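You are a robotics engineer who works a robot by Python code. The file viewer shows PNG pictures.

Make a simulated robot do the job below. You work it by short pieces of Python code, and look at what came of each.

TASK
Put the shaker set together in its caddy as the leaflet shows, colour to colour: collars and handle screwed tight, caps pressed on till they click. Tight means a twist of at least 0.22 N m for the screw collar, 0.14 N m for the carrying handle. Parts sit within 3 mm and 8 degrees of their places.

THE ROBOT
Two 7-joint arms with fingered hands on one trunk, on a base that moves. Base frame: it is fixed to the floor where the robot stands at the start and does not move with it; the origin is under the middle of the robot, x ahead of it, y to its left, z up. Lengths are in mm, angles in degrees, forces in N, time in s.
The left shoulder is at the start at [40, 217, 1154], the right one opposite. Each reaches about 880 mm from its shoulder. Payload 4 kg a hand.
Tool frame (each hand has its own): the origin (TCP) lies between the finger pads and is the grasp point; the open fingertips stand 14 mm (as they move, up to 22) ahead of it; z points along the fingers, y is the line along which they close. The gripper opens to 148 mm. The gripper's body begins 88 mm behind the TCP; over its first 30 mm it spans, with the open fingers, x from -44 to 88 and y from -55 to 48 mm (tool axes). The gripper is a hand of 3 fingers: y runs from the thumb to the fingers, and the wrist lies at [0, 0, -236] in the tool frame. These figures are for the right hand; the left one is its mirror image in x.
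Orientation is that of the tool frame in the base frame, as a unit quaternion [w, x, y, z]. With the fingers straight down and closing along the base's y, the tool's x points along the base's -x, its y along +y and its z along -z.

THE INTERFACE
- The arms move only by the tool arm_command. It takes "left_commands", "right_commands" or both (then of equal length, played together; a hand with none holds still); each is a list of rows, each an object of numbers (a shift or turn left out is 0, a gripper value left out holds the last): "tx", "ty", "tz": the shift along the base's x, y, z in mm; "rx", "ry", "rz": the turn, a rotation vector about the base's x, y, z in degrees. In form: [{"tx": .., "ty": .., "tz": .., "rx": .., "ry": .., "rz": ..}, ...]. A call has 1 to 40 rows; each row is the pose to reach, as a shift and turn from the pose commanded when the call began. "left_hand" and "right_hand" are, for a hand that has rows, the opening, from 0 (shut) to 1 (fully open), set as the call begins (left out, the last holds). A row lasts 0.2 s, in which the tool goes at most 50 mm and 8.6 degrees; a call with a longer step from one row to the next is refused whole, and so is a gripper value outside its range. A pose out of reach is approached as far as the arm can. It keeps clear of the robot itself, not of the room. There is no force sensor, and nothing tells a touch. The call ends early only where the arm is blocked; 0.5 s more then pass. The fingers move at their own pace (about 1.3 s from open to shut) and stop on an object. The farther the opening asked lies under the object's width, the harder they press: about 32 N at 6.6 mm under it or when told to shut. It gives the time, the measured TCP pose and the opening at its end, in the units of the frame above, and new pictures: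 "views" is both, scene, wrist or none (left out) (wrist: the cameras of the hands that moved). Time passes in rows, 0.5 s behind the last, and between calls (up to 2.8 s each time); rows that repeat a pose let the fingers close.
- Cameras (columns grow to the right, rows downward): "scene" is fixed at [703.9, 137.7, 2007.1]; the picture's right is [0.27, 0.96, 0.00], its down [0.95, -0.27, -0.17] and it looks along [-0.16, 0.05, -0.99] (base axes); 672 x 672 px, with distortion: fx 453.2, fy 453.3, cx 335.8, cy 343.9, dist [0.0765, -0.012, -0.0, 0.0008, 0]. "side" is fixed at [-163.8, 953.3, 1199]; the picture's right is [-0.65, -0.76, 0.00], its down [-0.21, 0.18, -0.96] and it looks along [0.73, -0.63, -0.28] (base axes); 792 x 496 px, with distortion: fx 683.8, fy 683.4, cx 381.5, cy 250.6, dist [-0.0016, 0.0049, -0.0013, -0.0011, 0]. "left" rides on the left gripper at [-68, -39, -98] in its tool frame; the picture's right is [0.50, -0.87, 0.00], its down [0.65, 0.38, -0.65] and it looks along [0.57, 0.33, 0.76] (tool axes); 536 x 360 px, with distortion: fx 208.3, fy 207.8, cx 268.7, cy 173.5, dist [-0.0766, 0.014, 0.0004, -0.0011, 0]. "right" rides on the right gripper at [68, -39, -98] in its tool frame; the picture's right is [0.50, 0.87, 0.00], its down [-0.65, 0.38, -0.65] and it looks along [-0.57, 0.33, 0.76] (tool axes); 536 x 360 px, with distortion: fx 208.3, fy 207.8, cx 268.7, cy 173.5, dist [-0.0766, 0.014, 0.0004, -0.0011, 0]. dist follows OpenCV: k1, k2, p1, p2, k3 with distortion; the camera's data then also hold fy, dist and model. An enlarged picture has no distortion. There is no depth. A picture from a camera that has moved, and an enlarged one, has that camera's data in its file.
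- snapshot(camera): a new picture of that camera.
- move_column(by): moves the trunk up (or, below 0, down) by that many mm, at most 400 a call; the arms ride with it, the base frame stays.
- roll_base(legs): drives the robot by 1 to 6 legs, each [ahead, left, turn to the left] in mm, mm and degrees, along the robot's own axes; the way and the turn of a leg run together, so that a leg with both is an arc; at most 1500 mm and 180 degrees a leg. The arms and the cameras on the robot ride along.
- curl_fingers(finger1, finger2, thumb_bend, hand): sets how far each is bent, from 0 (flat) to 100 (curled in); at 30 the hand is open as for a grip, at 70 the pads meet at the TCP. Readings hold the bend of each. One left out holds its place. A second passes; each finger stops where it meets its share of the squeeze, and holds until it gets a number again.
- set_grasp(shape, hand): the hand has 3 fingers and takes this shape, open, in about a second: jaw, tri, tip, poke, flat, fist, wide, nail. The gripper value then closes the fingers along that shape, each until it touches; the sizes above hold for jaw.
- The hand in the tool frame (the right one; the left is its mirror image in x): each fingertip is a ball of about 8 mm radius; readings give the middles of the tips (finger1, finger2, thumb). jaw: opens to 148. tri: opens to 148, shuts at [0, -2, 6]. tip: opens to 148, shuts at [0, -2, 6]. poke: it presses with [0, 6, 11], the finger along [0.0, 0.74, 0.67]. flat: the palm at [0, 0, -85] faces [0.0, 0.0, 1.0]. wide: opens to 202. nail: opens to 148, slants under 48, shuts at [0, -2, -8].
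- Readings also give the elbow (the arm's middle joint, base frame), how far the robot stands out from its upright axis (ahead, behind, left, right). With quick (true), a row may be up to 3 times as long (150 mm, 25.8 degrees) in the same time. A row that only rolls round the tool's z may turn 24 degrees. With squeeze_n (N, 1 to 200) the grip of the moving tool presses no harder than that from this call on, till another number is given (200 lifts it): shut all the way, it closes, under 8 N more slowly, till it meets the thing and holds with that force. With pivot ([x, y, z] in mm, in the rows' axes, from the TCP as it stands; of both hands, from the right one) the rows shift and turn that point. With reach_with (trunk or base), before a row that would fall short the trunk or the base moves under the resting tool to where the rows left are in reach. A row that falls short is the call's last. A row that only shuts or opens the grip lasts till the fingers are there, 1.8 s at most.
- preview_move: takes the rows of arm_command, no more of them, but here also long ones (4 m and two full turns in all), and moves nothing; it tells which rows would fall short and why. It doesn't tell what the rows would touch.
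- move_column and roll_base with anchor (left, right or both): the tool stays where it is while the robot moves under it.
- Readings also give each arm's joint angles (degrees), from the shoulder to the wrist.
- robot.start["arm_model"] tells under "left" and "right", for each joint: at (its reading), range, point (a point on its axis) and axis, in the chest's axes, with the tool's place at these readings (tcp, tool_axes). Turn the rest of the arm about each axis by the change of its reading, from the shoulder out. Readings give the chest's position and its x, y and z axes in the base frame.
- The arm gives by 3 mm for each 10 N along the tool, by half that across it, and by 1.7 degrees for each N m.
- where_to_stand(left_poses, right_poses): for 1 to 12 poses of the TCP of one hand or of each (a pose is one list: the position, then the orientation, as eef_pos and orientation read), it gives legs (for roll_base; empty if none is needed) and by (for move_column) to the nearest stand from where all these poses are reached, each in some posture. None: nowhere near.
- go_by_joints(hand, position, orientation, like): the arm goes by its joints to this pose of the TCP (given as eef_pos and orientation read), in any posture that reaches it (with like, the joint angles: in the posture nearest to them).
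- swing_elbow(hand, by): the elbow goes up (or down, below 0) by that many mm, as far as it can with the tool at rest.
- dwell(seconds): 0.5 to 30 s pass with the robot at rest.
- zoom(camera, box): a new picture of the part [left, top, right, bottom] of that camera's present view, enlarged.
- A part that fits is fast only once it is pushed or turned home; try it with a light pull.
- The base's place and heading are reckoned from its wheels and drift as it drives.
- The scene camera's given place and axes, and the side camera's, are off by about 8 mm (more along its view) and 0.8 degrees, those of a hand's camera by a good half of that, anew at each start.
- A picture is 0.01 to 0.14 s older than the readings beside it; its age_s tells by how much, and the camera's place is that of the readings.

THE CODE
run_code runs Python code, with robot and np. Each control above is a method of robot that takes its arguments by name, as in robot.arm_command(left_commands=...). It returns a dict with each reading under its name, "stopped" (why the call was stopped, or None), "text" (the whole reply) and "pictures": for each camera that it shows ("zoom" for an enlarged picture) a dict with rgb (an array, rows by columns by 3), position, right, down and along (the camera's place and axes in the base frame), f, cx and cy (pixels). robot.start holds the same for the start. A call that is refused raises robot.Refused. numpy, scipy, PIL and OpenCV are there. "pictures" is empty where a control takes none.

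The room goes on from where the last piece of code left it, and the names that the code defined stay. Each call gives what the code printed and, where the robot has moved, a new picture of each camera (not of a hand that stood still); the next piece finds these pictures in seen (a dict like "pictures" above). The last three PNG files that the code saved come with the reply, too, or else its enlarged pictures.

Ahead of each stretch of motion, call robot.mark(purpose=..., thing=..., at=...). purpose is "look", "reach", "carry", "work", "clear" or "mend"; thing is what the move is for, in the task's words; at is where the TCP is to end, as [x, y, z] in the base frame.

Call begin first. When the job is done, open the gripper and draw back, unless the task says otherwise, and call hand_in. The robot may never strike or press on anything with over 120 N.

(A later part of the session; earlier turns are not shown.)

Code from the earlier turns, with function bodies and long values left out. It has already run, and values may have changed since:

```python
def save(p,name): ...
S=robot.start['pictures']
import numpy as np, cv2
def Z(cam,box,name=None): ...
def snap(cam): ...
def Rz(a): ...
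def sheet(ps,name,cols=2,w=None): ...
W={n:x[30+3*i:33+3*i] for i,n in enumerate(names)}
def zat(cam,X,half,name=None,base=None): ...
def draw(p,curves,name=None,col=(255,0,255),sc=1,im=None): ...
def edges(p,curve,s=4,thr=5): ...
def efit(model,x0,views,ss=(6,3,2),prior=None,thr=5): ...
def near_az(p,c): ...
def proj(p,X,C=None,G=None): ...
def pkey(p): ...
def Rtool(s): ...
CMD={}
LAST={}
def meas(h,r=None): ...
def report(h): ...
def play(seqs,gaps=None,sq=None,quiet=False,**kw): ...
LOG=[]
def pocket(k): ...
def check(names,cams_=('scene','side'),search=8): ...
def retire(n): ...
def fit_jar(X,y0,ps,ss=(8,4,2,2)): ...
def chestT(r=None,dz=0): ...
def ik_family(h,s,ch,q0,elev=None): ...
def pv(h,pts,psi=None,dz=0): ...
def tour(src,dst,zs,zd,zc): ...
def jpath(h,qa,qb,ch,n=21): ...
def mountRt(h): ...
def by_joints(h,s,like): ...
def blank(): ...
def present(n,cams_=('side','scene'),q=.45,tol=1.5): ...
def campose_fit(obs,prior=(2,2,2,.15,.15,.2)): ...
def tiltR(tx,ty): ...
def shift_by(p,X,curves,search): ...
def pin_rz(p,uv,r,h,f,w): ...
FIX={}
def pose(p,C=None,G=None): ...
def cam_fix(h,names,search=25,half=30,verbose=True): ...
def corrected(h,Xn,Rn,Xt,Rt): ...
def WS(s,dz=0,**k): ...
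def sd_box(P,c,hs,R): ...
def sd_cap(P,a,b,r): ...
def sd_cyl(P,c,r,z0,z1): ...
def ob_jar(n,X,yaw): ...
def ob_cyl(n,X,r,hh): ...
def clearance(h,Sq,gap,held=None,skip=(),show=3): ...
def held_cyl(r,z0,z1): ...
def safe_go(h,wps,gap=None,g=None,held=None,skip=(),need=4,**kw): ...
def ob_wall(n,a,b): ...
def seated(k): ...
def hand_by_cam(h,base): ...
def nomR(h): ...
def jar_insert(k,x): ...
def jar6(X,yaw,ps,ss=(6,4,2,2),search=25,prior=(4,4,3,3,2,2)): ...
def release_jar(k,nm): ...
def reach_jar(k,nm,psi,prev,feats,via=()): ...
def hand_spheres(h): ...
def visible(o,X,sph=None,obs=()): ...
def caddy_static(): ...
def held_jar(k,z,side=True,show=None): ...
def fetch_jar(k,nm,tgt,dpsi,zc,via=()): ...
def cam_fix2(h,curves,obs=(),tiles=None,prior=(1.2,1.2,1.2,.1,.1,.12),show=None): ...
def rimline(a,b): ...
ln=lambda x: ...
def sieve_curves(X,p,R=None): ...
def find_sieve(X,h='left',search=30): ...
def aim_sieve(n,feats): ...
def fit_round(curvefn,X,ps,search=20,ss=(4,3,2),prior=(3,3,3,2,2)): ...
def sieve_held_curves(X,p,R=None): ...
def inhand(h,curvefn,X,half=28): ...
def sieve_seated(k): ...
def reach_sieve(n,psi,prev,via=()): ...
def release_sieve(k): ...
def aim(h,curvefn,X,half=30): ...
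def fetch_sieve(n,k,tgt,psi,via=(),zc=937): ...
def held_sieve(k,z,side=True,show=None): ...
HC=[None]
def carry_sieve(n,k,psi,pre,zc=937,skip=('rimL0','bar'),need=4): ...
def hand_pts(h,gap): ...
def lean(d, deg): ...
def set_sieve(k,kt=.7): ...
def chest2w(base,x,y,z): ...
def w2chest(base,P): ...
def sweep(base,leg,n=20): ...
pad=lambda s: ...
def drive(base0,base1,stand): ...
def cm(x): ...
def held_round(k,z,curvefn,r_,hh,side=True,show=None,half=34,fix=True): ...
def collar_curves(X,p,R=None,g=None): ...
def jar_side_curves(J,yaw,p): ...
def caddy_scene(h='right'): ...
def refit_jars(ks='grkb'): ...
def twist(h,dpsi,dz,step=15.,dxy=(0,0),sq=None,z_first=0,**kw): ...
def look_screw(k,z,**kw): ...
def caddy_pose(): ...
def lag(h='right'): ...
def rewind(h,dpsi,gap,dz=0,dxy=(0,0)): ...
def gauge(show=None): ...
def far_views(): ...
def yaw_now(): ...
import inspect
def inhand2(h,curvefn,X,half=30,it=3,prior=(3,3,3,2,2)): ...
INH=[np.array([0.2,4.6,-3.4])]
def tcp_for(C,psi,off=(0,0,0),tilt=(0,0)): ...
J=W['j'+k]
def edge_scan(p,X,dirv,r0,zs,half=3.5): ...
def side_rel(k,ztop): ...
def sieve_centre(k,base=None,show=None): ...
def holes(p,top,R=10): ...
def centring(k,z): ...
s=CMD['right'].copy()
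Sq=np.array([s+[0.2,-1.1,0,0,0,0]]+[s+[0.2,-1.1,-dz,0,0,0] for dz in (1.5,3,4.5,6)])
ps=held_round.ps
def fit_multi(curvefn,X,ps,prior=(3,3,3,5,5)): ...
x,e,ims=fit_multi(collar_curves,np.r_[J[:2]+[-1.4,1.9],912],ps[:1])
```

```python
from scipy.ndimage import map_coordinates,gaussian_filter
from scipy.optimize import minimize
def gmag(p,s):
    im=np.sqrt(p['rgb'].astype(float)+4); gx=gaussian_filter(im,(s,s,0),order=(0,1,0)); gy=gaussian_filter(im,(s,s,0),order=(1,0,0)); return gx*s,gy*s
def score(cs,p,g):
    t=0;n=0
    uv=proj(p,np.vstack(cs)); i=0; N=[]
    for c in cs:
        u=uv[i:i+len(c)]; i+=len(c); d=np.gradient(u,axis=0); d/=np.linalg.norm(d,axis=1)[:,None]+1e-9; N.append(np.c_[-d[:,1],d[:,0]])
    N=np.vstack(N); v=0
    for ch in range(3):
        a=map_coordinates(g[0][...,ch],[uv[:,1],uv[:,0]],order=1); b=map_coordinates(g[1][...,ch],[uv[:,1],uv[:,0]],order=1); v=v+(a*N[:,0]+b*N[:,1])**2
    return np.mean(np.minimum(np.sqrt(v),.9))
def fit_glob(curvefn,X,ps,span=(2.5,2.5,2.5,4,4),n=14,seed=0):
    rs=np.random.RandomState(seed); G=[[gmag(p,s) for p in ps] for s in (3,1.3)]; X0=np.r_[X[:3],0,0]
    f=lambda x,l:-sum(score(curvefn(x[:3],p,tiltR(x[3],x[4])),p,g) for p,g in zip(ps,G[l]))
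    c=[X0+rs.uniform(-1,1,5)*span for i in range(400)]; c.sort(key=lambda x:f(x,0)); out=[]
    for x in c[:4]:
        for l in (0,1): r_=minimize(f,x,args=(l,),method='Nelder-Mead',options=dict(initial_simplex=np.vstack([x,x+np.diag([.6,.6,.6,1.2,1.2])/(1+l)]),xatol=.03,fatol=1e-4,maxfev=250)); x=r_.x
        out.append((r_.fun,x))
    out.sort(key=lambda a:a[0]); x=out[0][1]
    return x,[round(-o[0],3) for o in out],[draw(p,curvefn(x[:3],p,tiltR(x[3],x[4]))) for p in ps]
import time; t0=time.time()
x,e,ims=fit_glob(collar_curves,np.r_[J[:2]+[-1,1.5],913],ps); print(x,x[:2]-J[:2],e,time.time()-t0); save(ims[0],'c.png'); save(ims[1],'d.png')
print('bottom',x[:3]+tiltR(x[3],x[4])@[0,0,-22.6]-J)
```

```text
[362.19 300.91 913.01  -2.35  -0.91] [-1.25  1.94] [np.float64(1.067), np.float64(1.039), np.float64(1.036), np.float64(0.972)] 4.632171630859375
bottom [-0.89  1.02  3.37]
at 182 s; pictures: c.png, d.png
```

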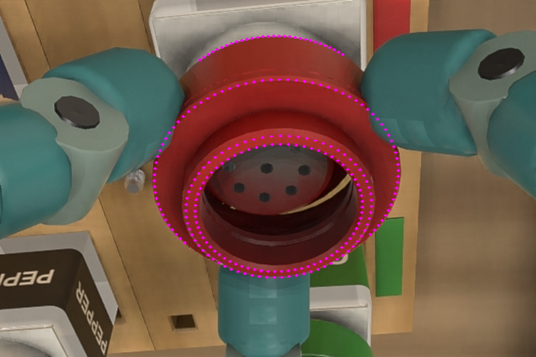

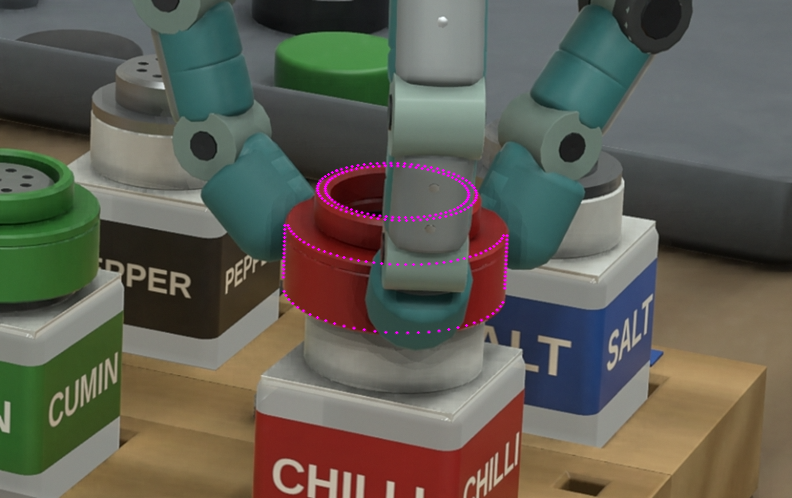

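```python
hb=CMD['right']+HC[0]; g_c=x[:3]+tiltR(x[3],x[4])@[0,0,-11]
v=Rtool(hb).T@(g_c-hb[:3]); print('grasp-plane centre in hand',v); INH[0]=np.array([v[0],v[1],v[2]-11])
def ecc(psi): return (Rtool(np.r_[0,0,0,psi,0,0])@INH[0])[:2]
def twist_e(h,dpsi,dz,step=15.,dxy=(0,0),z_first=0,hold=0,ret=False,**kw):
    """turn about the held part's own axis"""
    n=int(np.ceil(abs(dpsi)/step))+1; w=np.ones(n); w[0]=w[-1]=.5
    if n<=2: w=np.ones(n)
    f=np.cumsum(w)/w.sum(); s0=CMD[h]; Sq=np.tile(s0,(n,1)); Sq[:,3]+=dpsi*f; Sq[:,2]+=dz*f+z_first*np.minimum(1,(np.arange(n)+1)/2)
    for i in range(n): Sq[i,:2]+=np.array(dxy)*f[i]+ecc(s0[3])-ecc(Sq[i,3])
    if hold: Sq=np.vstack([Sq]+[Sq[-1:]]*hold)
    if ret: return Sq
    try: return play({h:Sq},None,None,**kw)
    except robot.Refused as ex:
        print('refused:',str(ex)[:150]); return play({h:Sq},None,None,quick=True,**kw)
def centring(k,z,d=(0,0)):
    J=W['j'+k]; held_round(k,z,collar_curves,23.4,22); ps=held_round.ps
    x,e,ims=fit_glob(collar_curves,np.r_[J[:2]+d,z],ps,span=(2,2,2.5,3,3)); bot=x[:3]+tiltR(x[3],x[4])@[0,0,-22.6]
    base=snap('right'); t=J+[0,0,11.6]; h,_=holes(zat('right',t,16,base=base),t); h=h[np.hypot(h[:,0],h[:,1])<2.5]
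    hb=CMD['right']+HC[0]; v=Rtool(hb).T@(x[:3]+tiltR(x[3],x[4])@[0,0,-11]-hb[:3])
    print('  top off',x[:2]-J[:2],'z',round(x[2],2),'tilt',x[3:],'bottom off',bot[:2]-J[:2],'sieve',h.round(2),e[:2],'in hand',v-[0,0,11],'lag',round(lag(),2),round(HC[0][3],2),'psi',round(CMD['right'][3],1))
    p,e,o=side_rel(k,x[2]); save(ims[0],'c.png'); save(ims[1],'d.png'); return x,bot,v
r=twist_e('right',8,0,z_first=5)
x,bot,v=centring('r',915)
```

```text
grasp-plane centre in hand [0.98 5.11 5.55]
right t=183.1 at [362.82 296.92 907.8  350.8   -0.24  -0.1 ] err [ 2.91 -0.17  0.3  -0.2  -0.24 -0.1 ] gap 41.4 tip r [29.15 30.03 24.  ] z [5.7 5.  5.3] q [100.5, 6.7, -104.0, 102.8, -109.2, 90.1, -155.6] 
  fix2 [ 1.29 -0.4   4.98 -0.05  0.11 -0.47] n 594 med 0.44
  held [364.   300.23 913.67  -1.28   0.54] off [0.56 1.25] 0.68 hand-cmd [ 3.22 -2.96  2.95 -0.53 -0.23 -0.13]
  top off [-0.28  1.44] z 913.48 tilt [-0.15 -1.06] bottom off [0.14 1.38] sieve [[-1.9  -1.5  27.26]
 [ 1.8  -0.6  30.82]] [np.float64(1.005), np.float64(1.005)] in hand [ 0.83  6.24 -3.06] lag -0.2 -0.53 psi 351.0
   neck centre 0.73 r 19.08 str 5.2 2.1
   collar centre -0.45 r 23.6 str 6.9 4.6
   dir [-0.78 -0.63] collar-neck -1.18
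at 183 s; pictures: scene, right, side, c.png, d.png
```

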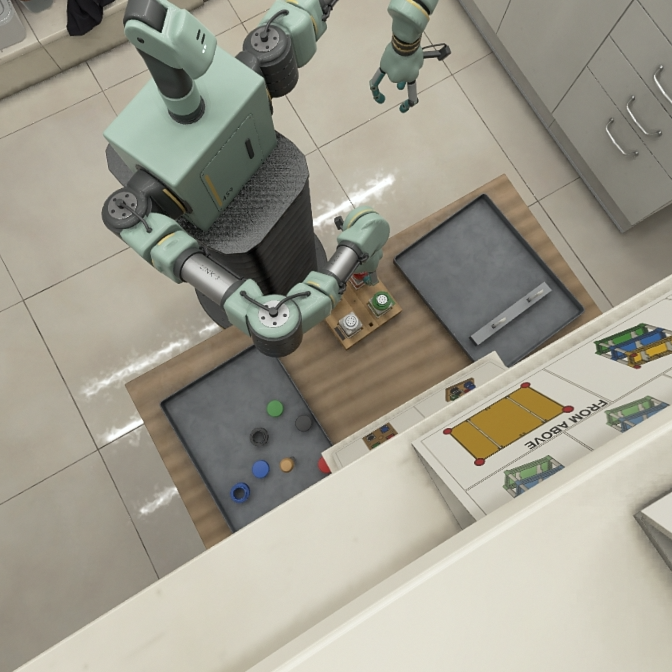

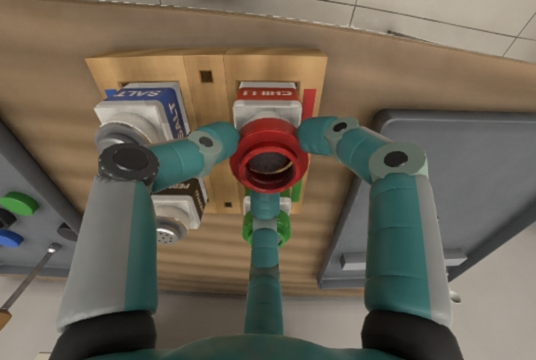

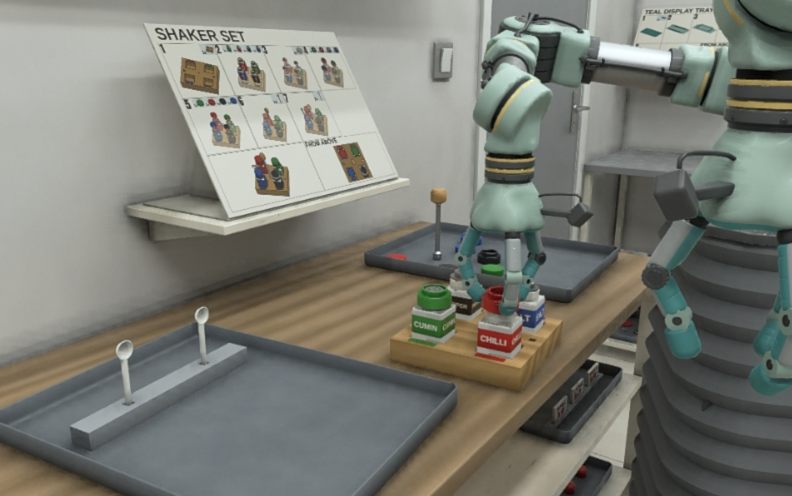

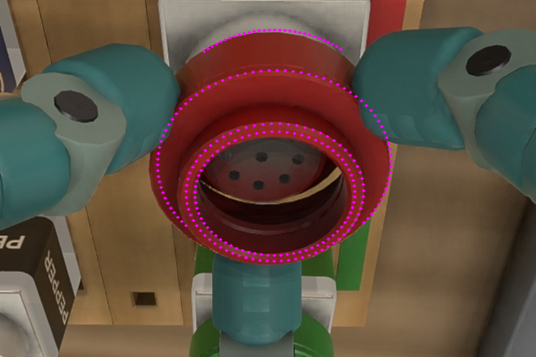

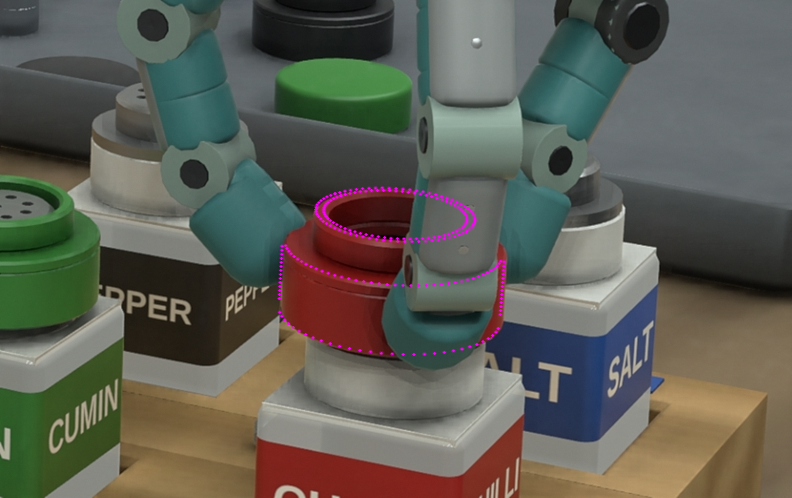

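```python
def fix_best(h='right',Xs=None,r_=25,hh=25):
    cur,obs=caddy_scene()
    if Xs is not None: obs.append(lambda P:sd_cyl(P,Xs,r_,Xs[2]-hh,Xs[2]+1))
    base,e=cam_fix2(h,cur,obs,prior=(4,4,4,.3,.3,.5),show='a.png'); return base,e
S['side']=snap('side')
base,e=fix_best(Xs=np.r_[J[:2],914]); print(e, hand_by_cam('right',base)-CMD['right'])
base,e=fix_best(Xs=np.r_[J[:2],914]); print(e, hand_by_cam('right',base)-CMD['right'])
pw=zat('right',np.r_[J[:2],907],34,base=base)
x,e,ims=fit_glob(collar_curves,np.r_[J[:2]+[0,1.4],914],[pw]); print(x,x[:2]-J[:2],e); save(ims[0],'c.png')
hb=hand_by_cam('right',base); print('in hand',Rtool(hb).T@(x[:3]-hb[:3]))
for q in 'rk':
    t=W['j'+q]+[0,0,11.6]; h,_=holes(zat('right',t,16,base=base),t); print(q,h[np.hypot(h[:,0],h[:,1])<2.5].round(2))
p,e,o=side_rel('r',x[2])
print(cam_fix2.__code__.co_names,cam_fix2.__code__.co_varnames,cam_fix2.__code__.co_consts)
```

```text
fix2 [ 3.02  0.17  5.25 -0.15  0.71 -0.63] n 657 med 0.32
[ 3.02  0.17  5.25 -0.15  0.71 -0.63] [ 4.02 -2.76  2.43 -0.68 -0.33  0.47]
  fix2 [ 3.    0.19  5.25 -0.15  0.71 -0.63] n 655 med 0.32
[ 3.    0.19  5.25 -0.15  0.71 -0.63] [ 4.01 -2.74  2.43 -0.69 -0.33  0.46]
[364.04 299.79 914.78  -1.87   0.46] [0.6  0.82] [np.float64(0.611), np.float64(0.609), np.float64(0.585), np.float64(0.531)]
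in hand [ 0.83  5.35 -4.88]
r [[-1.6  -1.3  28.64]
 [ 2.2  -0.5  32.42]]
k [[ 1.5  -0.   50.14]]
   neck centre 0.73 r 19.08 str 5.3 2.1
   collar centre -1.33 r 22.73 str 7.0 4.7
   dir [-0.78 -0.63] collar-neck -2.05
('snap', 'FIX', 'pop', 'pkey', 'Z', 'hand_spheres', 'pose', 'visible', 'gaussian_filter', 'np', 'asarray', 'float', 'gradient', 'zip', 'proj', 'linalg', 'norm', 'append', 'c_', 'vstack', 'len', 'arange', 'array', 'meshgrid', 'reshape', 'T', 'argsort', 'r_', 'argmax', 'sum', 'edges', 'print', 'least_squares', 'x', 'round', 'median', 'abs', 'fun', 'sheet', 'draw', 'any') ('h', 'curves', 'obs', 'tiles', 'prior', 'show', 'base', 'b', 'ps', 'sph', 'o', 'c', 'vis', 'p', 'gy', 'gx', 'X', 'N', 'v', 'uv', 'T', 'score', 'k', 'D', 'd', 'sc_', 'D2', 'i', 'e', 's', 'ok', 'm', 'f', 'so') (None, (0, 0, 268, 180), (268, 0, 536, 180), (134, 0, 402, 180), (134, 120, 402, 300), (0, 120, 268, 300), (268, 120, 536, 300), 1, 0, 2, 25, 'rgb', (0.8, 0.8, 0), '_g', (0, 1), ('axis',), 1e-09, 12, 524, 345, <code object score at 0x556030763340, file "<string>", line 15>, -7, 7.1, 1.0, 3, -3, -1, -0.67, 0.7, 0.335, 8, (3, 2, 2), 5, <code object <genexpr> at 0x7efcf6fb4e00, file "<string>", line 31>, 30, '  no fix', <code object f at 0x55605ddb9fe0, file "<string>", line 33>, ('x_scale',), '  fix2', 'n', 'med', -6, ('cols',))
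at 183 s; pictures: a.png, c.png
```

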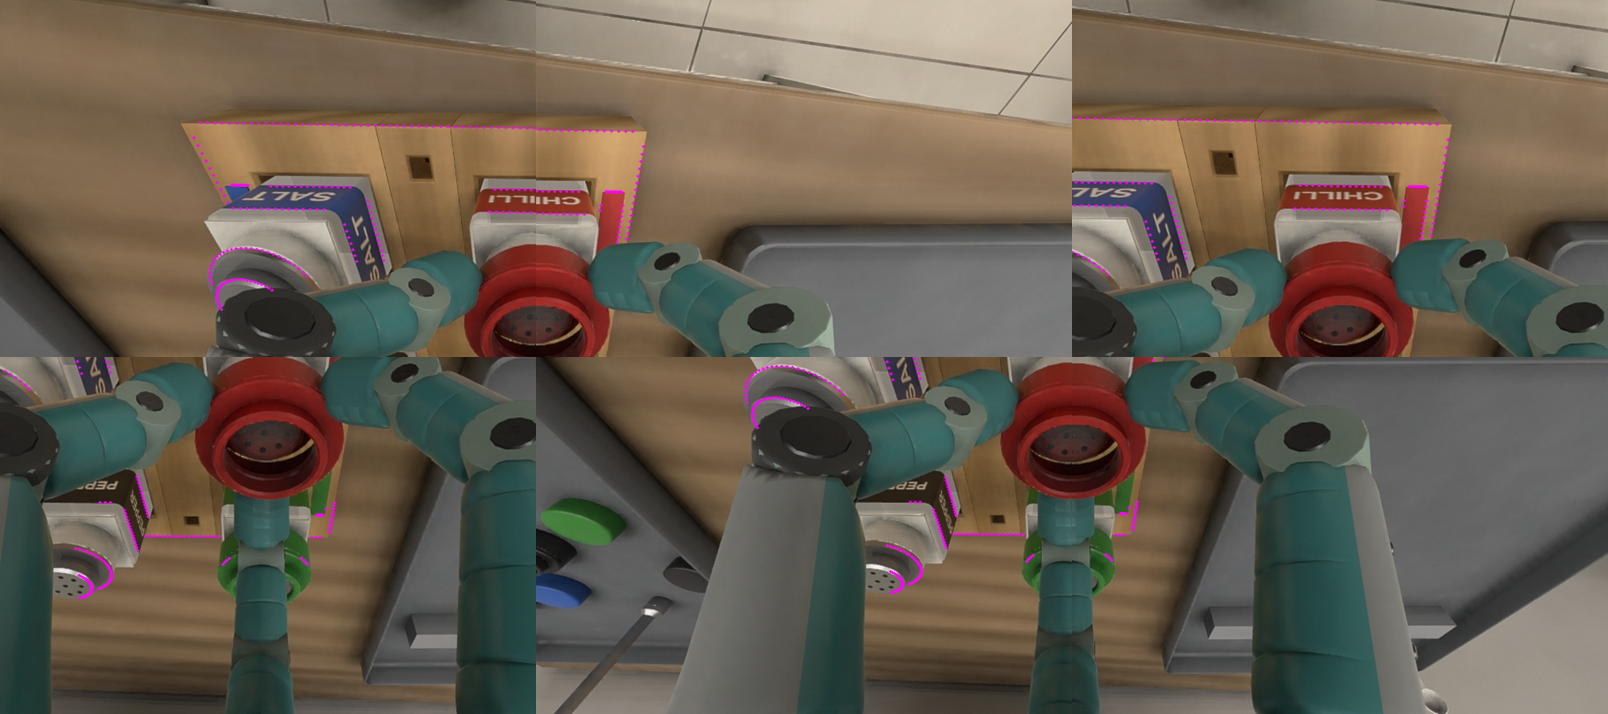

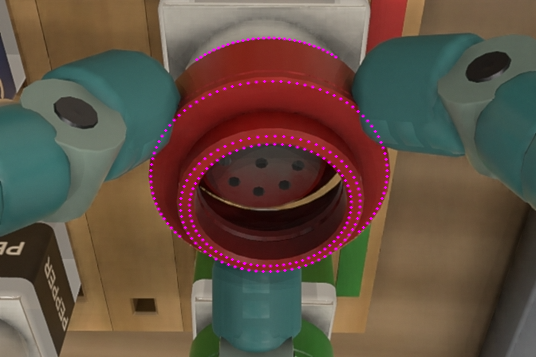

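```python
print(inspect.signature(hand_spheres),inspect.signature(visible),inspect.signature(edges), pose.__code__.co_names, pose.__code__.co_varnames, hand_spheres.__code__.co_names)
from scipy.optimize import least_squares
def cam_fix3(h,cur,obs,starts=None,show=None,base=None,prior=(3,3,3,.25,.25,.6),e0=(1.8,-1,1.9,0,.1,0)):
    base=base or snap(h); key=pkey(base); FIX[key]=np.array(e0,float)
    ps=[Z(h,b) for b in ((0,0,268,180),(268,0,536,180),(134,0,402,180),(134,120,402,300),(0,120,268,300),(268,120,536,300))]
    try: sph=hand_spheres(h)
    except TypeError: sph=hand_spheres(h,base)
    o=pose(base)[1]; data=[]; vis=[visible(o,c,sph,obs) for c in cur]
    for p in ps:
        Xs=[];Ns=[]
        for c,v in zip(cur,vis):
            uv=proj(p,c); d=np.gradient(uv,axis=0); d/=np.linalg.norm(d,axis=1)[:,None]+1e-9; ok=v&(uv[:,0]>14)&(uv[:,0]<522)&(uv[:,1]>14)&(uv[:,1]<343)
            Xs.append(c[ok]); Ns.append(np.c_[-d[ok,1],d[ok,0]])
        X_=np.vstack(Xs); N=np.vstack(Ns)
        if len(X_)<5: continue
        uv=proj(p,X_); t=np.arange(-14,14.01,.25); prof=[]
        for s in (1.8,.9):
            g=gmag(p,s); U=uv[:,None,:]+t[None,:,None]*N[:,None,:]; v=0
            for ch in range(3): v=v+(map_coordinates(g[0][...,ch],[U[...,1],U[...,0]],order=1)*N[:,:1]+map_coordinates(g[1][...,ch],[U[...,1],U[...,0]],order=1)*N[:,1:])**2
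            prof.append(np.minimum(np.sqrt(v),.6)+.15*np.sqrt(v))
        Jm=[]
        for i in range(6):
            d=np.zeros(6); d[i]=.1; FIX[key]=np.array(e0)+d; Jm.append(((proj(p,X_)-uv)*N).sum(1)/.1)
        FIX[key]=np.array(e0,float); data.append((np.array(Jm).T,prof,X_,p))
    Jm=np.vstack([d[0] for d in data]); P=[np.vstack([d[1][l] for d in data]) for l in (0,1)]; ii=np.arange(len(Jm)); pr=np.array(prior)
    def f(x,l):
        u=np.clip((Jm@x+14)*4,0,111.99); i0=u.astype(int); a=u-i0; return -np.mean(P[l][ii,i0]*(1-a)+P[l][ii,i0+1]*a)+.004*np.sum((x/pr)**2)
    rs=np.random.RandomState(0); c=[rs.randn(6)*pr*.6 for i in range(5000)]; c.sort(key=lambda x:f(x,0)); out=[]
    for x in c[:12]:
        for l in (0,1,1): r_=minimize(f,x,args=(l,),method='Nelder-Mead',options=dict(initial_simplex=np.vstack([x,x+np.diag(pr*.15)]),xatol=.005,fatol=1e-5,maxfev=900)); x=r_.x
        out.append((r_.fun,x))
    out.sort(key=lambda a:a[0]); FIX[key]=np.array(e0)+out[0][1]; print('  fix3',FIX[key],'n',len(Jm),[round(-float(o[0]),3) for o in out[::3]])
    if show: sheet([draw(d[3],[d[2]]) for d in data],show,cols=3)
    return base,FIX[key]
def fix_best(h='right',Xs=None,r_=25,hh=25,show=None):
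    cur,obs=caddy_scene()
    if Xs is not None: obs.append(lambda P:sd_cyl(P,Xs,r_,Xs[2]-hh,Xs[2]+1))
    base,e=cam_fix3(h,cur,obs,show=show); HC[0]=hand_by_cam(h,base)-CMD[h]; print('  hand-cmd',HC[0]); return base,e
base,e=fix_best(Xs=np.r_[J[:2],914],show='a.png')
for q in 'rk':
    t=W['j'+q]+[0,0,11.6]; h,_=holes(zat('right',t,16,base=base),t); print(q,h[np.hypot(h[:,0],h[:,1])<2.5].round(2))
```

```text
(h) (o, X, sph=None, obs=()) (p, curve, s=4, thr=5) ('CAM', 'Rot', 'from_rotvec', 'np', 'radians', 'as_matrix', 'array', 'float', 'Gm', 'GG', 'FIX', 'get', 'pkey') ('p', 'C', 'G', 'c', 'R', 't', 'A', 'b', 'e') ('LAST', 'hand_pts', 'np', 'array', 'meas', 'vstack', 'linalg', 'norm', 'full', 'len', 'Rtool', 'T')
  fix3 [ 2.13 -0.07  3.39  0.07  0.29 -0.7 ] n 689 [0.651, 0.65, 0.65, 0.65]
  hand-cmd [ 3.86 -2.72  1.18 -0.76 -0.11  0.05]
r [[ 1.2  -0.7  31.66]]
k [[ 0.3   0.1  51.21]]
at 183 s; pictures: a.png
```

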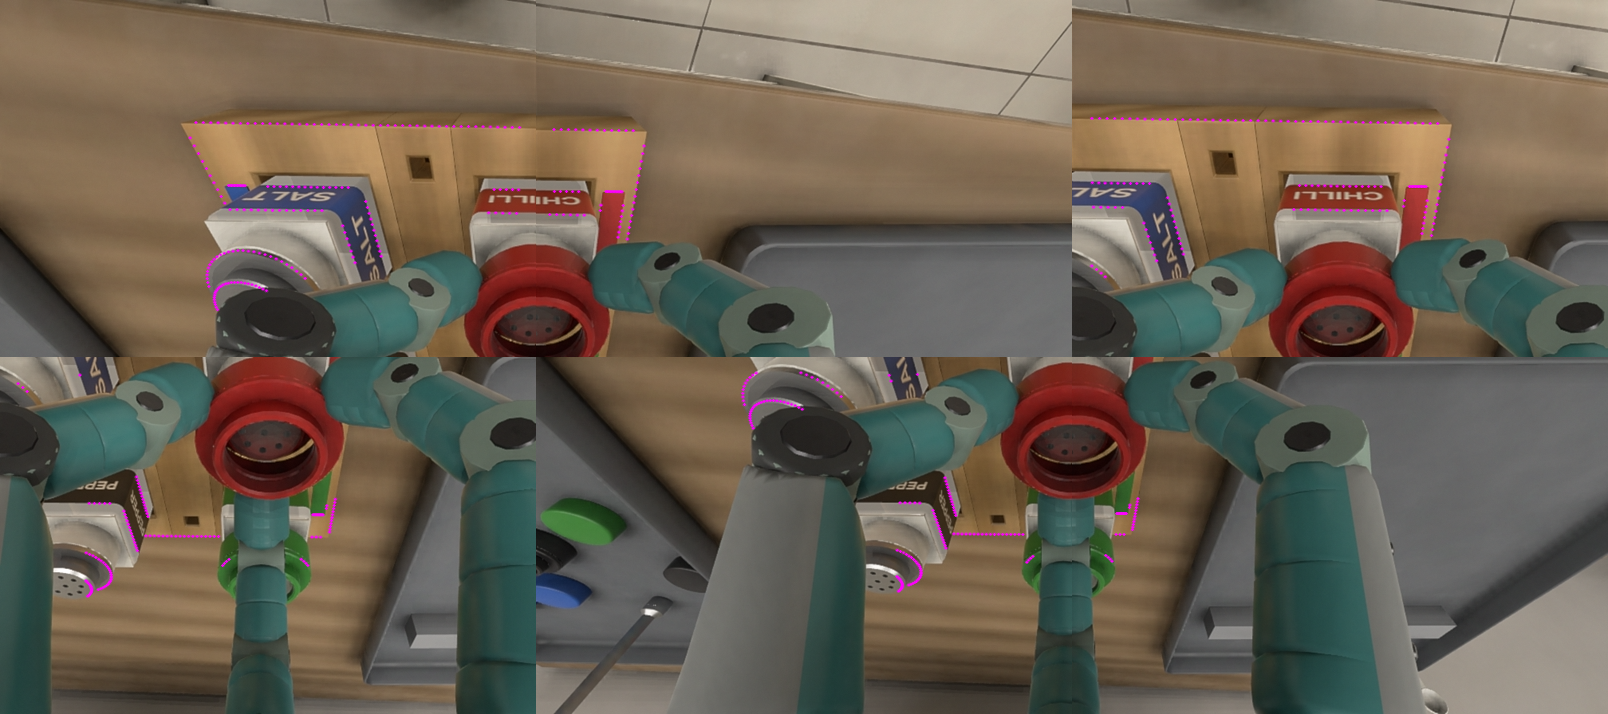

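```python
r0=robot.snapshot(camera='right'); print(r0['text']); print({k_:v_ for k_,v_ in r0['pictures']['right'].items() if k_!='rgb'}); print(r0.keys())
base,e=fix_best(Xs=np.r_[J[:2],914])
pw=zat('right',np.r_[J[:2],907],34,base=base); psd=zat('side',np.r_[J[:2],904],25)
x,e,ims=fit_glob(collar_curves,np.r_[J[:2]+[0,1.4],914],[pw]); print(x,x[:2]-J[:2],e)
x,e,ims=fit_glob(collar_curves,np.r_[J[:2]+[0,1.4],914],[pw,psd]); print(x,x[:2]-J[:2],e); save(ims[0],'c.png'); save(ims[1],'d.png')
hb=hand_by_cam('right',base); print('in hand',Rtool(hb).T@(x[:3]-hb[:3]))
```

```text
taken
{'position': array([ 290.2,  269.1, 1003.4]), 'right': array([-0.36,  0.93, -0.  ]), 'down': array([0.7 , 0.28, 0.65]), 'along': array([ 0.61,  0.23, -0.76]), 'f': 208.3, 'cx': 268.7, 'cy': 173.5, 'fy': 207.8, 'dist': array([-0.08,  0.01,  0.  , -0.  ,  0.  ]), 'model': 'radial', 'age_s': 0.14}
dict_keys(['stopped', 'text', 'taken', 'pictures'])
  fix3 [ 2.12 -0.02  3.41  0.06  0.29 -0.7 ] n 689 [0.651, 0.65, 0.65, 0.65]
  hand-cmd [ 3.84 -2.7   1.2  -0.76 -0.12  0.05]
[363.56 299.79 914.    -1.52   0.3 ] [0.12 0.81] [np.float64(0.611), np.float64(0.609), np.float64(0.608), np.float64(0.608)]
[363.85 299.87 913.36  -1.32   0.04] [0.41 0.9 ] [np.float64(1.099), np.float64(1.099), np.float64(1.099), np.float64(1.081)]
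in hand [ 0.83  5.41 -4.68]
at 183 s; pictures: c.png, d.png
```

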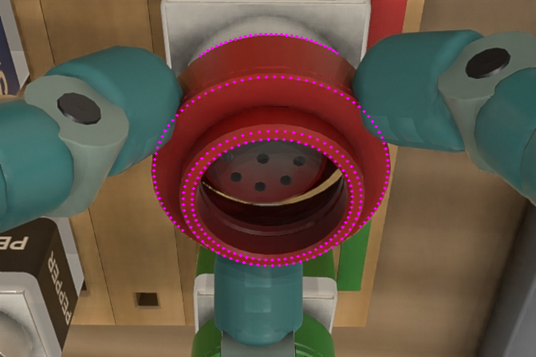

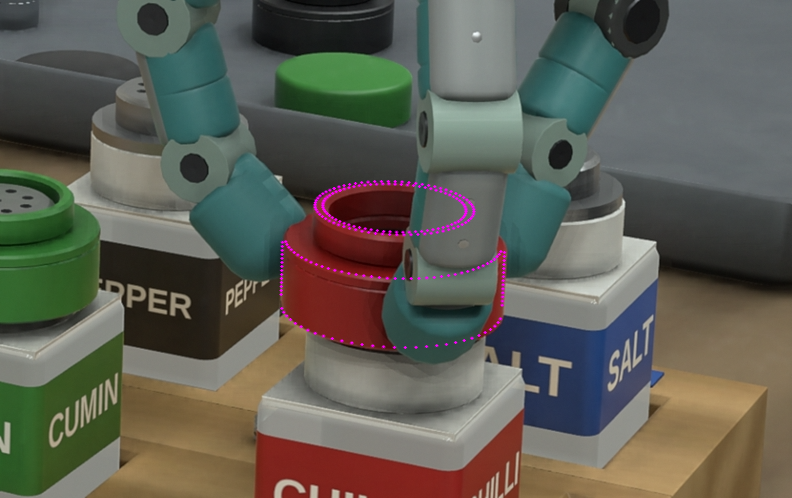

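```python
print([(round(r_['t'],1),round(meas('right',r_)[3]%360,2)) for r_ in LOG if 154<r_['t']<165.5])
def centring(k,z,d=(0,0),side=True):
    J=W['j'+k]; Xs=np.r_[J[:2],z]; base,e=fix_best(Xs=Xs); S['side']=snap('side')
    ps=[zat('right',Xs-[0,0,7],34,base=base)]+([zat('side',Xs-[0,0,10],25)] if side else [])
    x,e,ims=fit_glob(collar_curves,np.r_[J[:2]+d,z],ps,span=(2,2,2.5,3,3)); bot=x[:3]+tiltR(x[3],x[4])@[0,0,-22.6]
    t=J+[0,0,11.6]; h,_=holes(zat('right',t,16,base=base),t); h=h[np.hypot(h[:,0],h[:,1])<2.5]
    hb=CMD['right']+HC[0]; v=Rtool(hb).T@(x[:3]+tiltR(x[3],x[4])@[0,0,-11]-hb[:3])-[0,0,11]
    print('  top off',x[:2]-J[:2],'z',round(x[2],2),'tilt',x[3:],'bottom off',bot[:2]-J[:2],'sieve',h.round(2),[float(a) for a in e[:2]],'in hand',v,'lag',round(lag(),2),round(HC[0][3],2),'psi',round(CMD['right'][3],1),'q7',LAST['r']['right_joint angles'][6],'age',base.get('age_s'))
    if side: side_rel(k,x[2]); save(ims[1],'d.png')
    save(ims[0],'c.png'); return x,bot,v
s=CMD['right'].copy()
r=play({'right':np.array([s+[0,-0.3,1.5,0,0,0]]*2)})
x,bot,v=centring('r',915)
```

```text
[(155.0, np.float64(174.93)), (156.1, np.float64(154.81)), (157.2, np.float64(134.97)), (158.2, np.float64(114.96)), (159.2, np.float64(95.15)), (160.3, np.float64(74.84)), (161.3, np.float64(55.17)), (162.4, np.float64(35.16)), (163.6, np.float64(20.73)), (164.9, np.float64(20.14))]
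right t=183.7 at [360.72 296.83 908.6  350.8   -0.24  -0.1 ] err [ 0.81  0.05 -0.4  -0.2  -0.24 -0.1 ] gap 41.1 tip r [29.15 30.03 24.  ] z [5.7 5.  5.3] q [100.7, 6.8, -103.8, 103.1, -109.1, 90.2, -155.5] 
  fix3 [ 3.67  0.57  3.68 -0.11  0.55  0.14] n 652 [0.69, 0.69, 0.69, 0.69]
  hand-cmd [ 3.88 -2.33  2.15 -0.08 -0.29  0.33]
  top off [0.88 1.14] z 914.97 tilt [-1.16 -0.24] bottom off [0.97 0.69] sieve [[-0.9  -1.3  25.19]
 [ 1.8  -0.2  31.92]] [1.008, 1.008] in hand [ 0.26  5.5  -3.85] lag -0.2 -0.08 psi 351.0 q7 -155.5 age 0.141
   neck centre 0.73 r 19.08 str 6.0 2.9
   collar centre -0.75 r 22.8 str 6.1 4.9
   dir [-0.78 -0.63] collar-neck -1.48
at 184 s; pictures: scene, side, d.png, c.png
```

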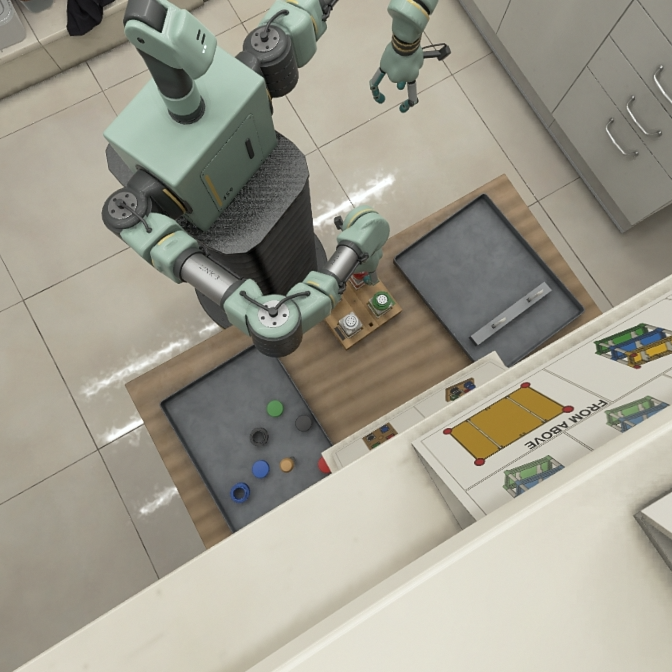

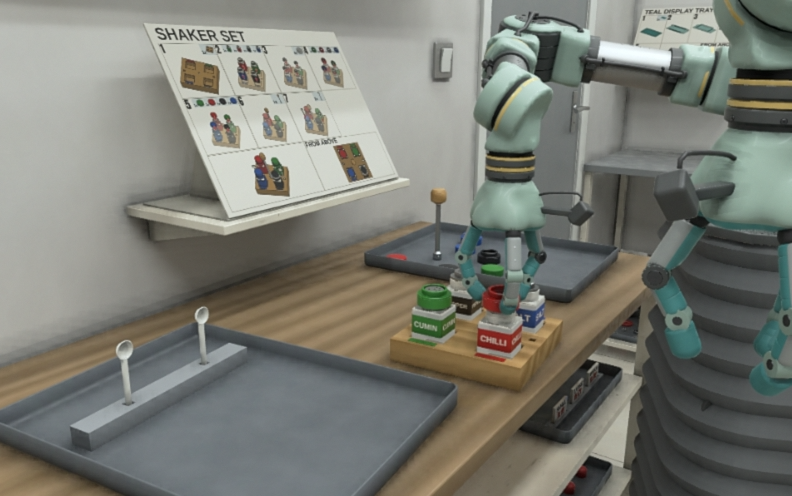

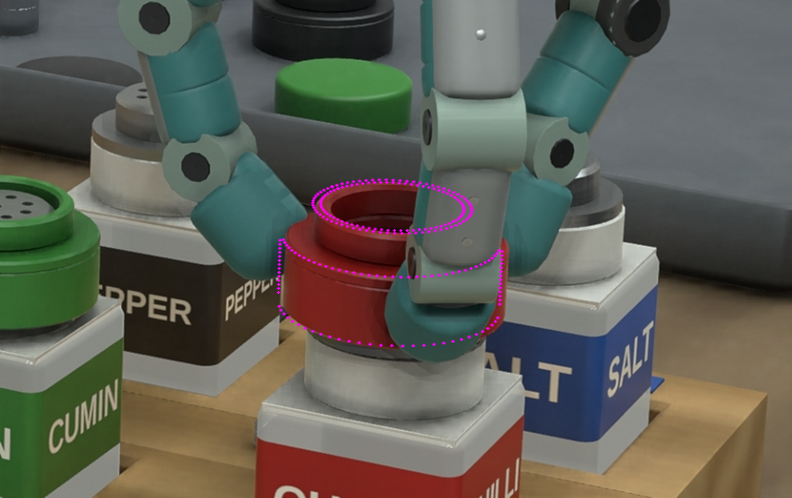

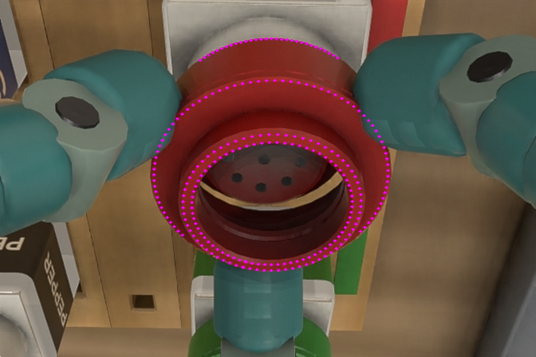

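```python
def side_fit(curvefn,X,tilt,p):
    az=near_az(p,X); e=Rz(az+90)@[1,0,0]; g=gmag(p,1.3); R=tiltR(*tilt)
    f=lambda y:-score(curvefn(X+y[0]*e+[0,0,y[1]],p,R),p,g)
    c=[np.array([a,b]) for a in np.arange(-2.5,2.6,.25) for b in np.arange(-2.5,2.6,.25)]; y=min(c,key=f)
    y=minimize(f,y,method='Nelder-Mead',options=dict(initial_simplex=[y,y+[.2,0],y+[0,.2]],xatol=.02)).x
    Xn=X+y[0]*e+[0,0,y[1]]; return Xn,e,draw(p,curvefn(Xn,p,R))
def centring(k,z,d=(0,0),side=True):
    J=W['j'+k]; Xs=np.r_[J[:2],z]; base,e=fix_best(Xs=Xs); S['side']=snap('side'); key=pkey(base)
    pw=zat('right',Xs-[0,0,7],34,base=base)
    x,e,ims=fit_glob(collar_curves,np.r_[J[:2]+d,z],[pw],span=(2.5,2.5,2.5,3,3)); save(ims[0],'c.png')
    hb=CMD['right']+HC[0]; v=Rtool(hb).T@(x[:3]+tiltR(x[3],x[4])@[0,0,-11]-hb[:3])-[0,0,11]
    if side:
        Xn,el,im=side_fit(collar_curves,np.r_[J[:2],x[2]],x[3:],zat('side',Xs-[0,0,10],25)); save(im,'d.png'); dz=Xn[2]-x[2]
        FIX[key]=FIX[key]+[0,0,dz,0,0,0]; x[2]+=dz; print('  side: dz',round(dz,2),'lateral',round((Xn-J)@el,2),'along',el[:2])
    t=J+[0,0,11.6]; h,_=holes(zat('right',t,16,base=base),t); h=h[np.hypot(h[:,0],h[:,1])<2.8]
    sv=h[np.argmax(h[:,2]),:2] if len(h) else np.zeros(2)
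    bot=x[:3]+tiltR(x[3],x[4])@[0,0,-22.6]
    print('  sieve seen',h.round(2),'| rel top',x[:2]-J[:2]-sv,'rel bottom',bot[:2]-J[:2]-sv,'z',round(x[2],2),'tilt',x[3:],[float(a) for a in e[:2]],'in hand',v,'lag',round(lag(),2),round(HC[0][3],2),'psi',round(CMD['right'][3],1),'q7',LAST['r']['right_joint angles'][6])
    if side: side_rel(k,x[2])
    return x,bot[:2]-J[:2]-sv,v
x,rel,v=centring('r',915)
```

```text
fix3 [ 3.64  0.59  3.7  -0.11  0.55  0.14] n 652 [0.683, 0.683, 0.683, 0.683]
  hand-cmd [ 3.86 -2.32  2.18 -0.09 -0.29  0.32]
  side: dz -1.71 lateral -0.31 along [-0.78 -0.63]
  sieve seen [[-2.   -1.7  27.35]
 [ 0.6  -0.6  34.44]] | rel top [-0.39  1.36] rel bottom [-0.67  0.92] z 914.67 tilt [-1.1   0.69] [0.617, 0.591] in hand [ 1.03  4.98 -5.23] lag -0.2 -0.09 psi 351.0 q7 -155.5
   neck centre 0.73 r 19.08 str 6.0 2.9
   collar centre -0.75 r 22.8 str 6.0 5.0
   dir [-0.78 -0.63] collar-neck -1.48
at 184 s; pictures: c.png, d.png
```

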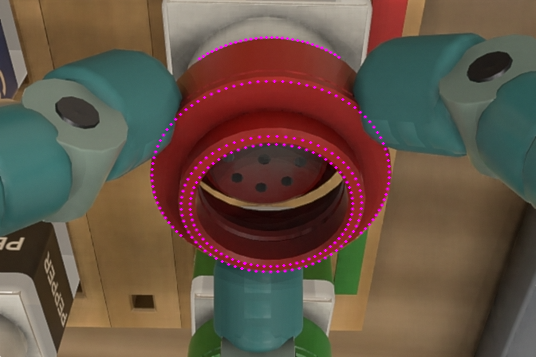

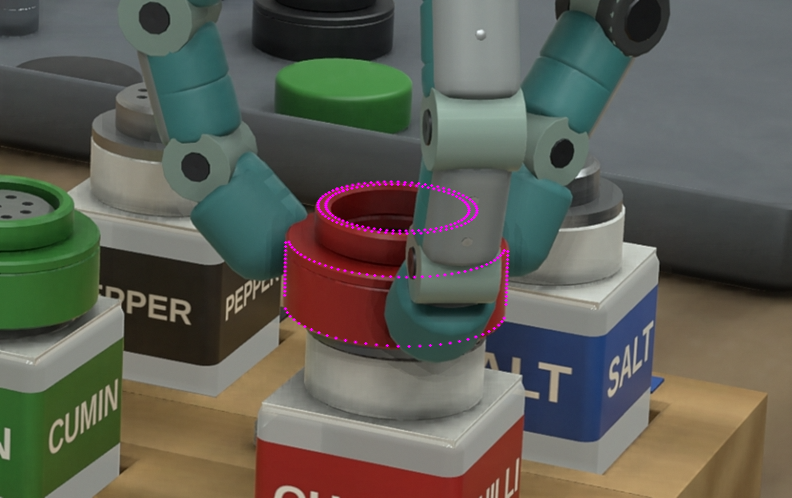

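```python
INH[0]=np.array([0.8,5.1,-4.5])
s=CMD['right'].copy(); d=np.array([0.1,-0.95,0,0,0,0])
Sq=np.array([s+d]*2+[s+d-[0,0,dz,0,0,0] for dz in (1.3,2.6,4,5.5,7,7)])
r=play({'right':Sq})
x,rel,v=centring('r',909)
```

```text
right t=185.4 at [361.91 295.13 901.8  350.8   -0.12  -0.1 ] err [ 1.9  -0.71 -0.2  -0.2  -0.12 -0.1 ] gap 40.6 tip r [29.15 30.03 24.8 ] z [5.7 5.  6.7] q [100.0, 6.7, -104.3, 103.0, -109.6, 89.6, -155.1] 
  fix3 [ 2.82 -1.55  3.29  0.03  0.4  -0.02] n 721 [0.66, 0.66, 0.66, 0.66]
  hand-cmd [ 3.96 -1.61  2.05 -0.13 -0.13  0.14]
  side: dz -0.3 lateral -0.02 along [-0.78 -0.63]
  sieve seen [[ 1.1  -0.6  29.97]] | rel top [-0.41  0.74] rel bottom [-0.59  0.34] z 908.38 tilt [-0.99  0.46] [0.614, 0.614] in hand [ 0.66  4.66 -4.65] lag -0.2 -0.13 psi 351.0 q7 -155.1
   neck centre 0.18 r 22.28 str 3.3 0.7
   collar centre -0.78 r 22.73 str 6.4 4.0
   dir [-0.78 -0.63] collar-neck -0.95
at 186 s; pictures: scene, right, side, c.png, d.png
```

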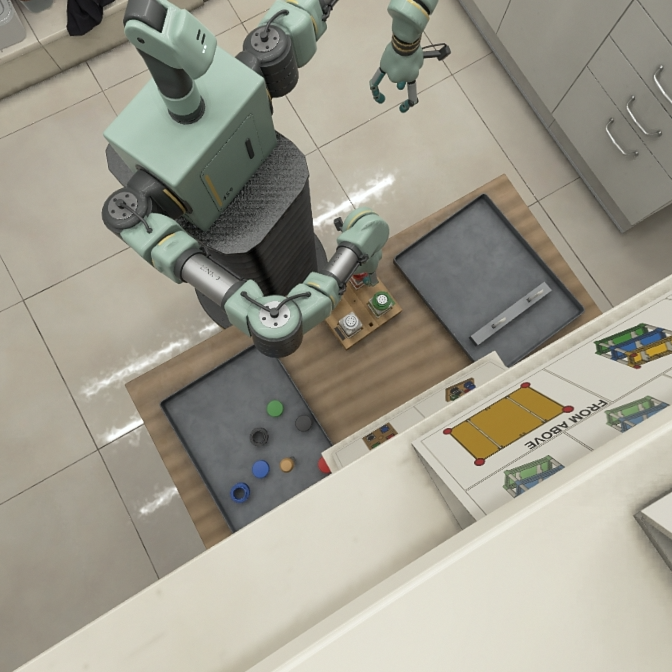

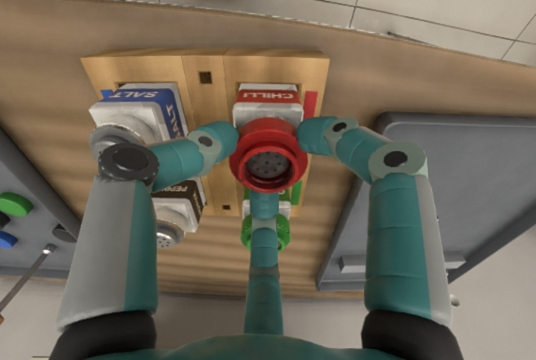

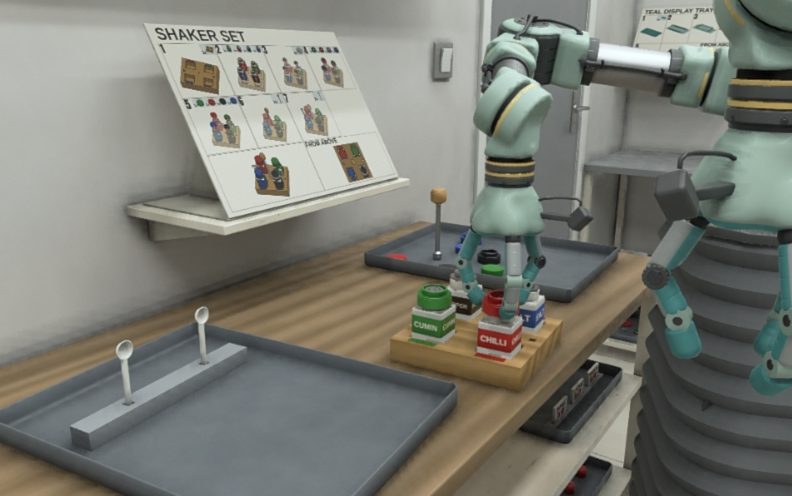

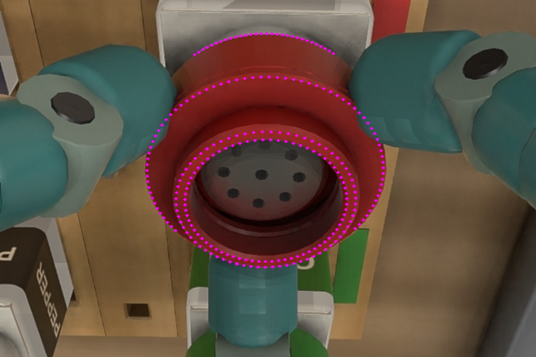

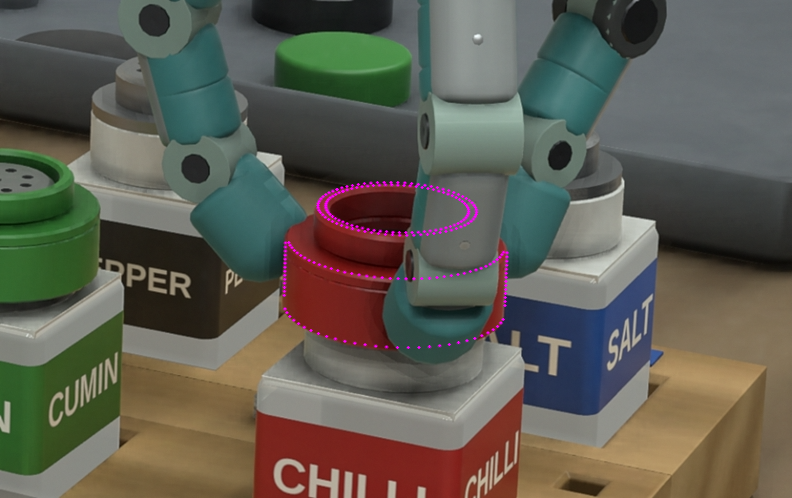

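```python
s=CMD['right'].copy(); d=np.array([0.2,-0.2,0,0,0,0])
Sq=np.array([s+d-[0,0,dz,0,0,0] for dz in (1,2.2,3.5,3.5)])
r=play({'right':Sq})
x,rel,v=centring('r',906)
```

```text
right t=186.5 at [362.01 295.92 899.5  350.8   -0.12  -0.1 ] err [ 1.8   0.29  1.   -0.2  -0.12 -0.1 ] gap 40.7 tip r [29.15 29.16 24.8 ] z [5.7 5.1 6.7] q [99.7, 6.7, -104.5, 102.9, -109.9, 89.4, -155.0] 
  fix3 [ 2.73 -0.4   2.46 -0.12  0.39  0.08] n 664 [0.688, 0.688, 0.688, 0.688]
  hand-cmd [ 3.57 -1.64  2.52 -0.12 -0.19  0.13]
  side: dz -0.85 lateral 0.36 along [-0.78 -0.63]
  sieve seen [[ 0.7  -0.3  28.53]] | rel top [-0.52 -0.04] rel bottom [-0.92 -0.41] z 905.41 tilt [-0.95  1.  ] [0.622, 0.622] in hand [ 1.05  4.36 -5.26] lag -0.2 -0.12 psi 351.0 q7 -155.0
   neck centre -0.45 r 22.0 str 2.8 1.5
   collar centre -0.33 r 22.68 str 6.7 4.6
   dir [-0.78 -0.63] collar-neck 0.13
at 187 s; pictures: scene, side, c.png, d.png
```

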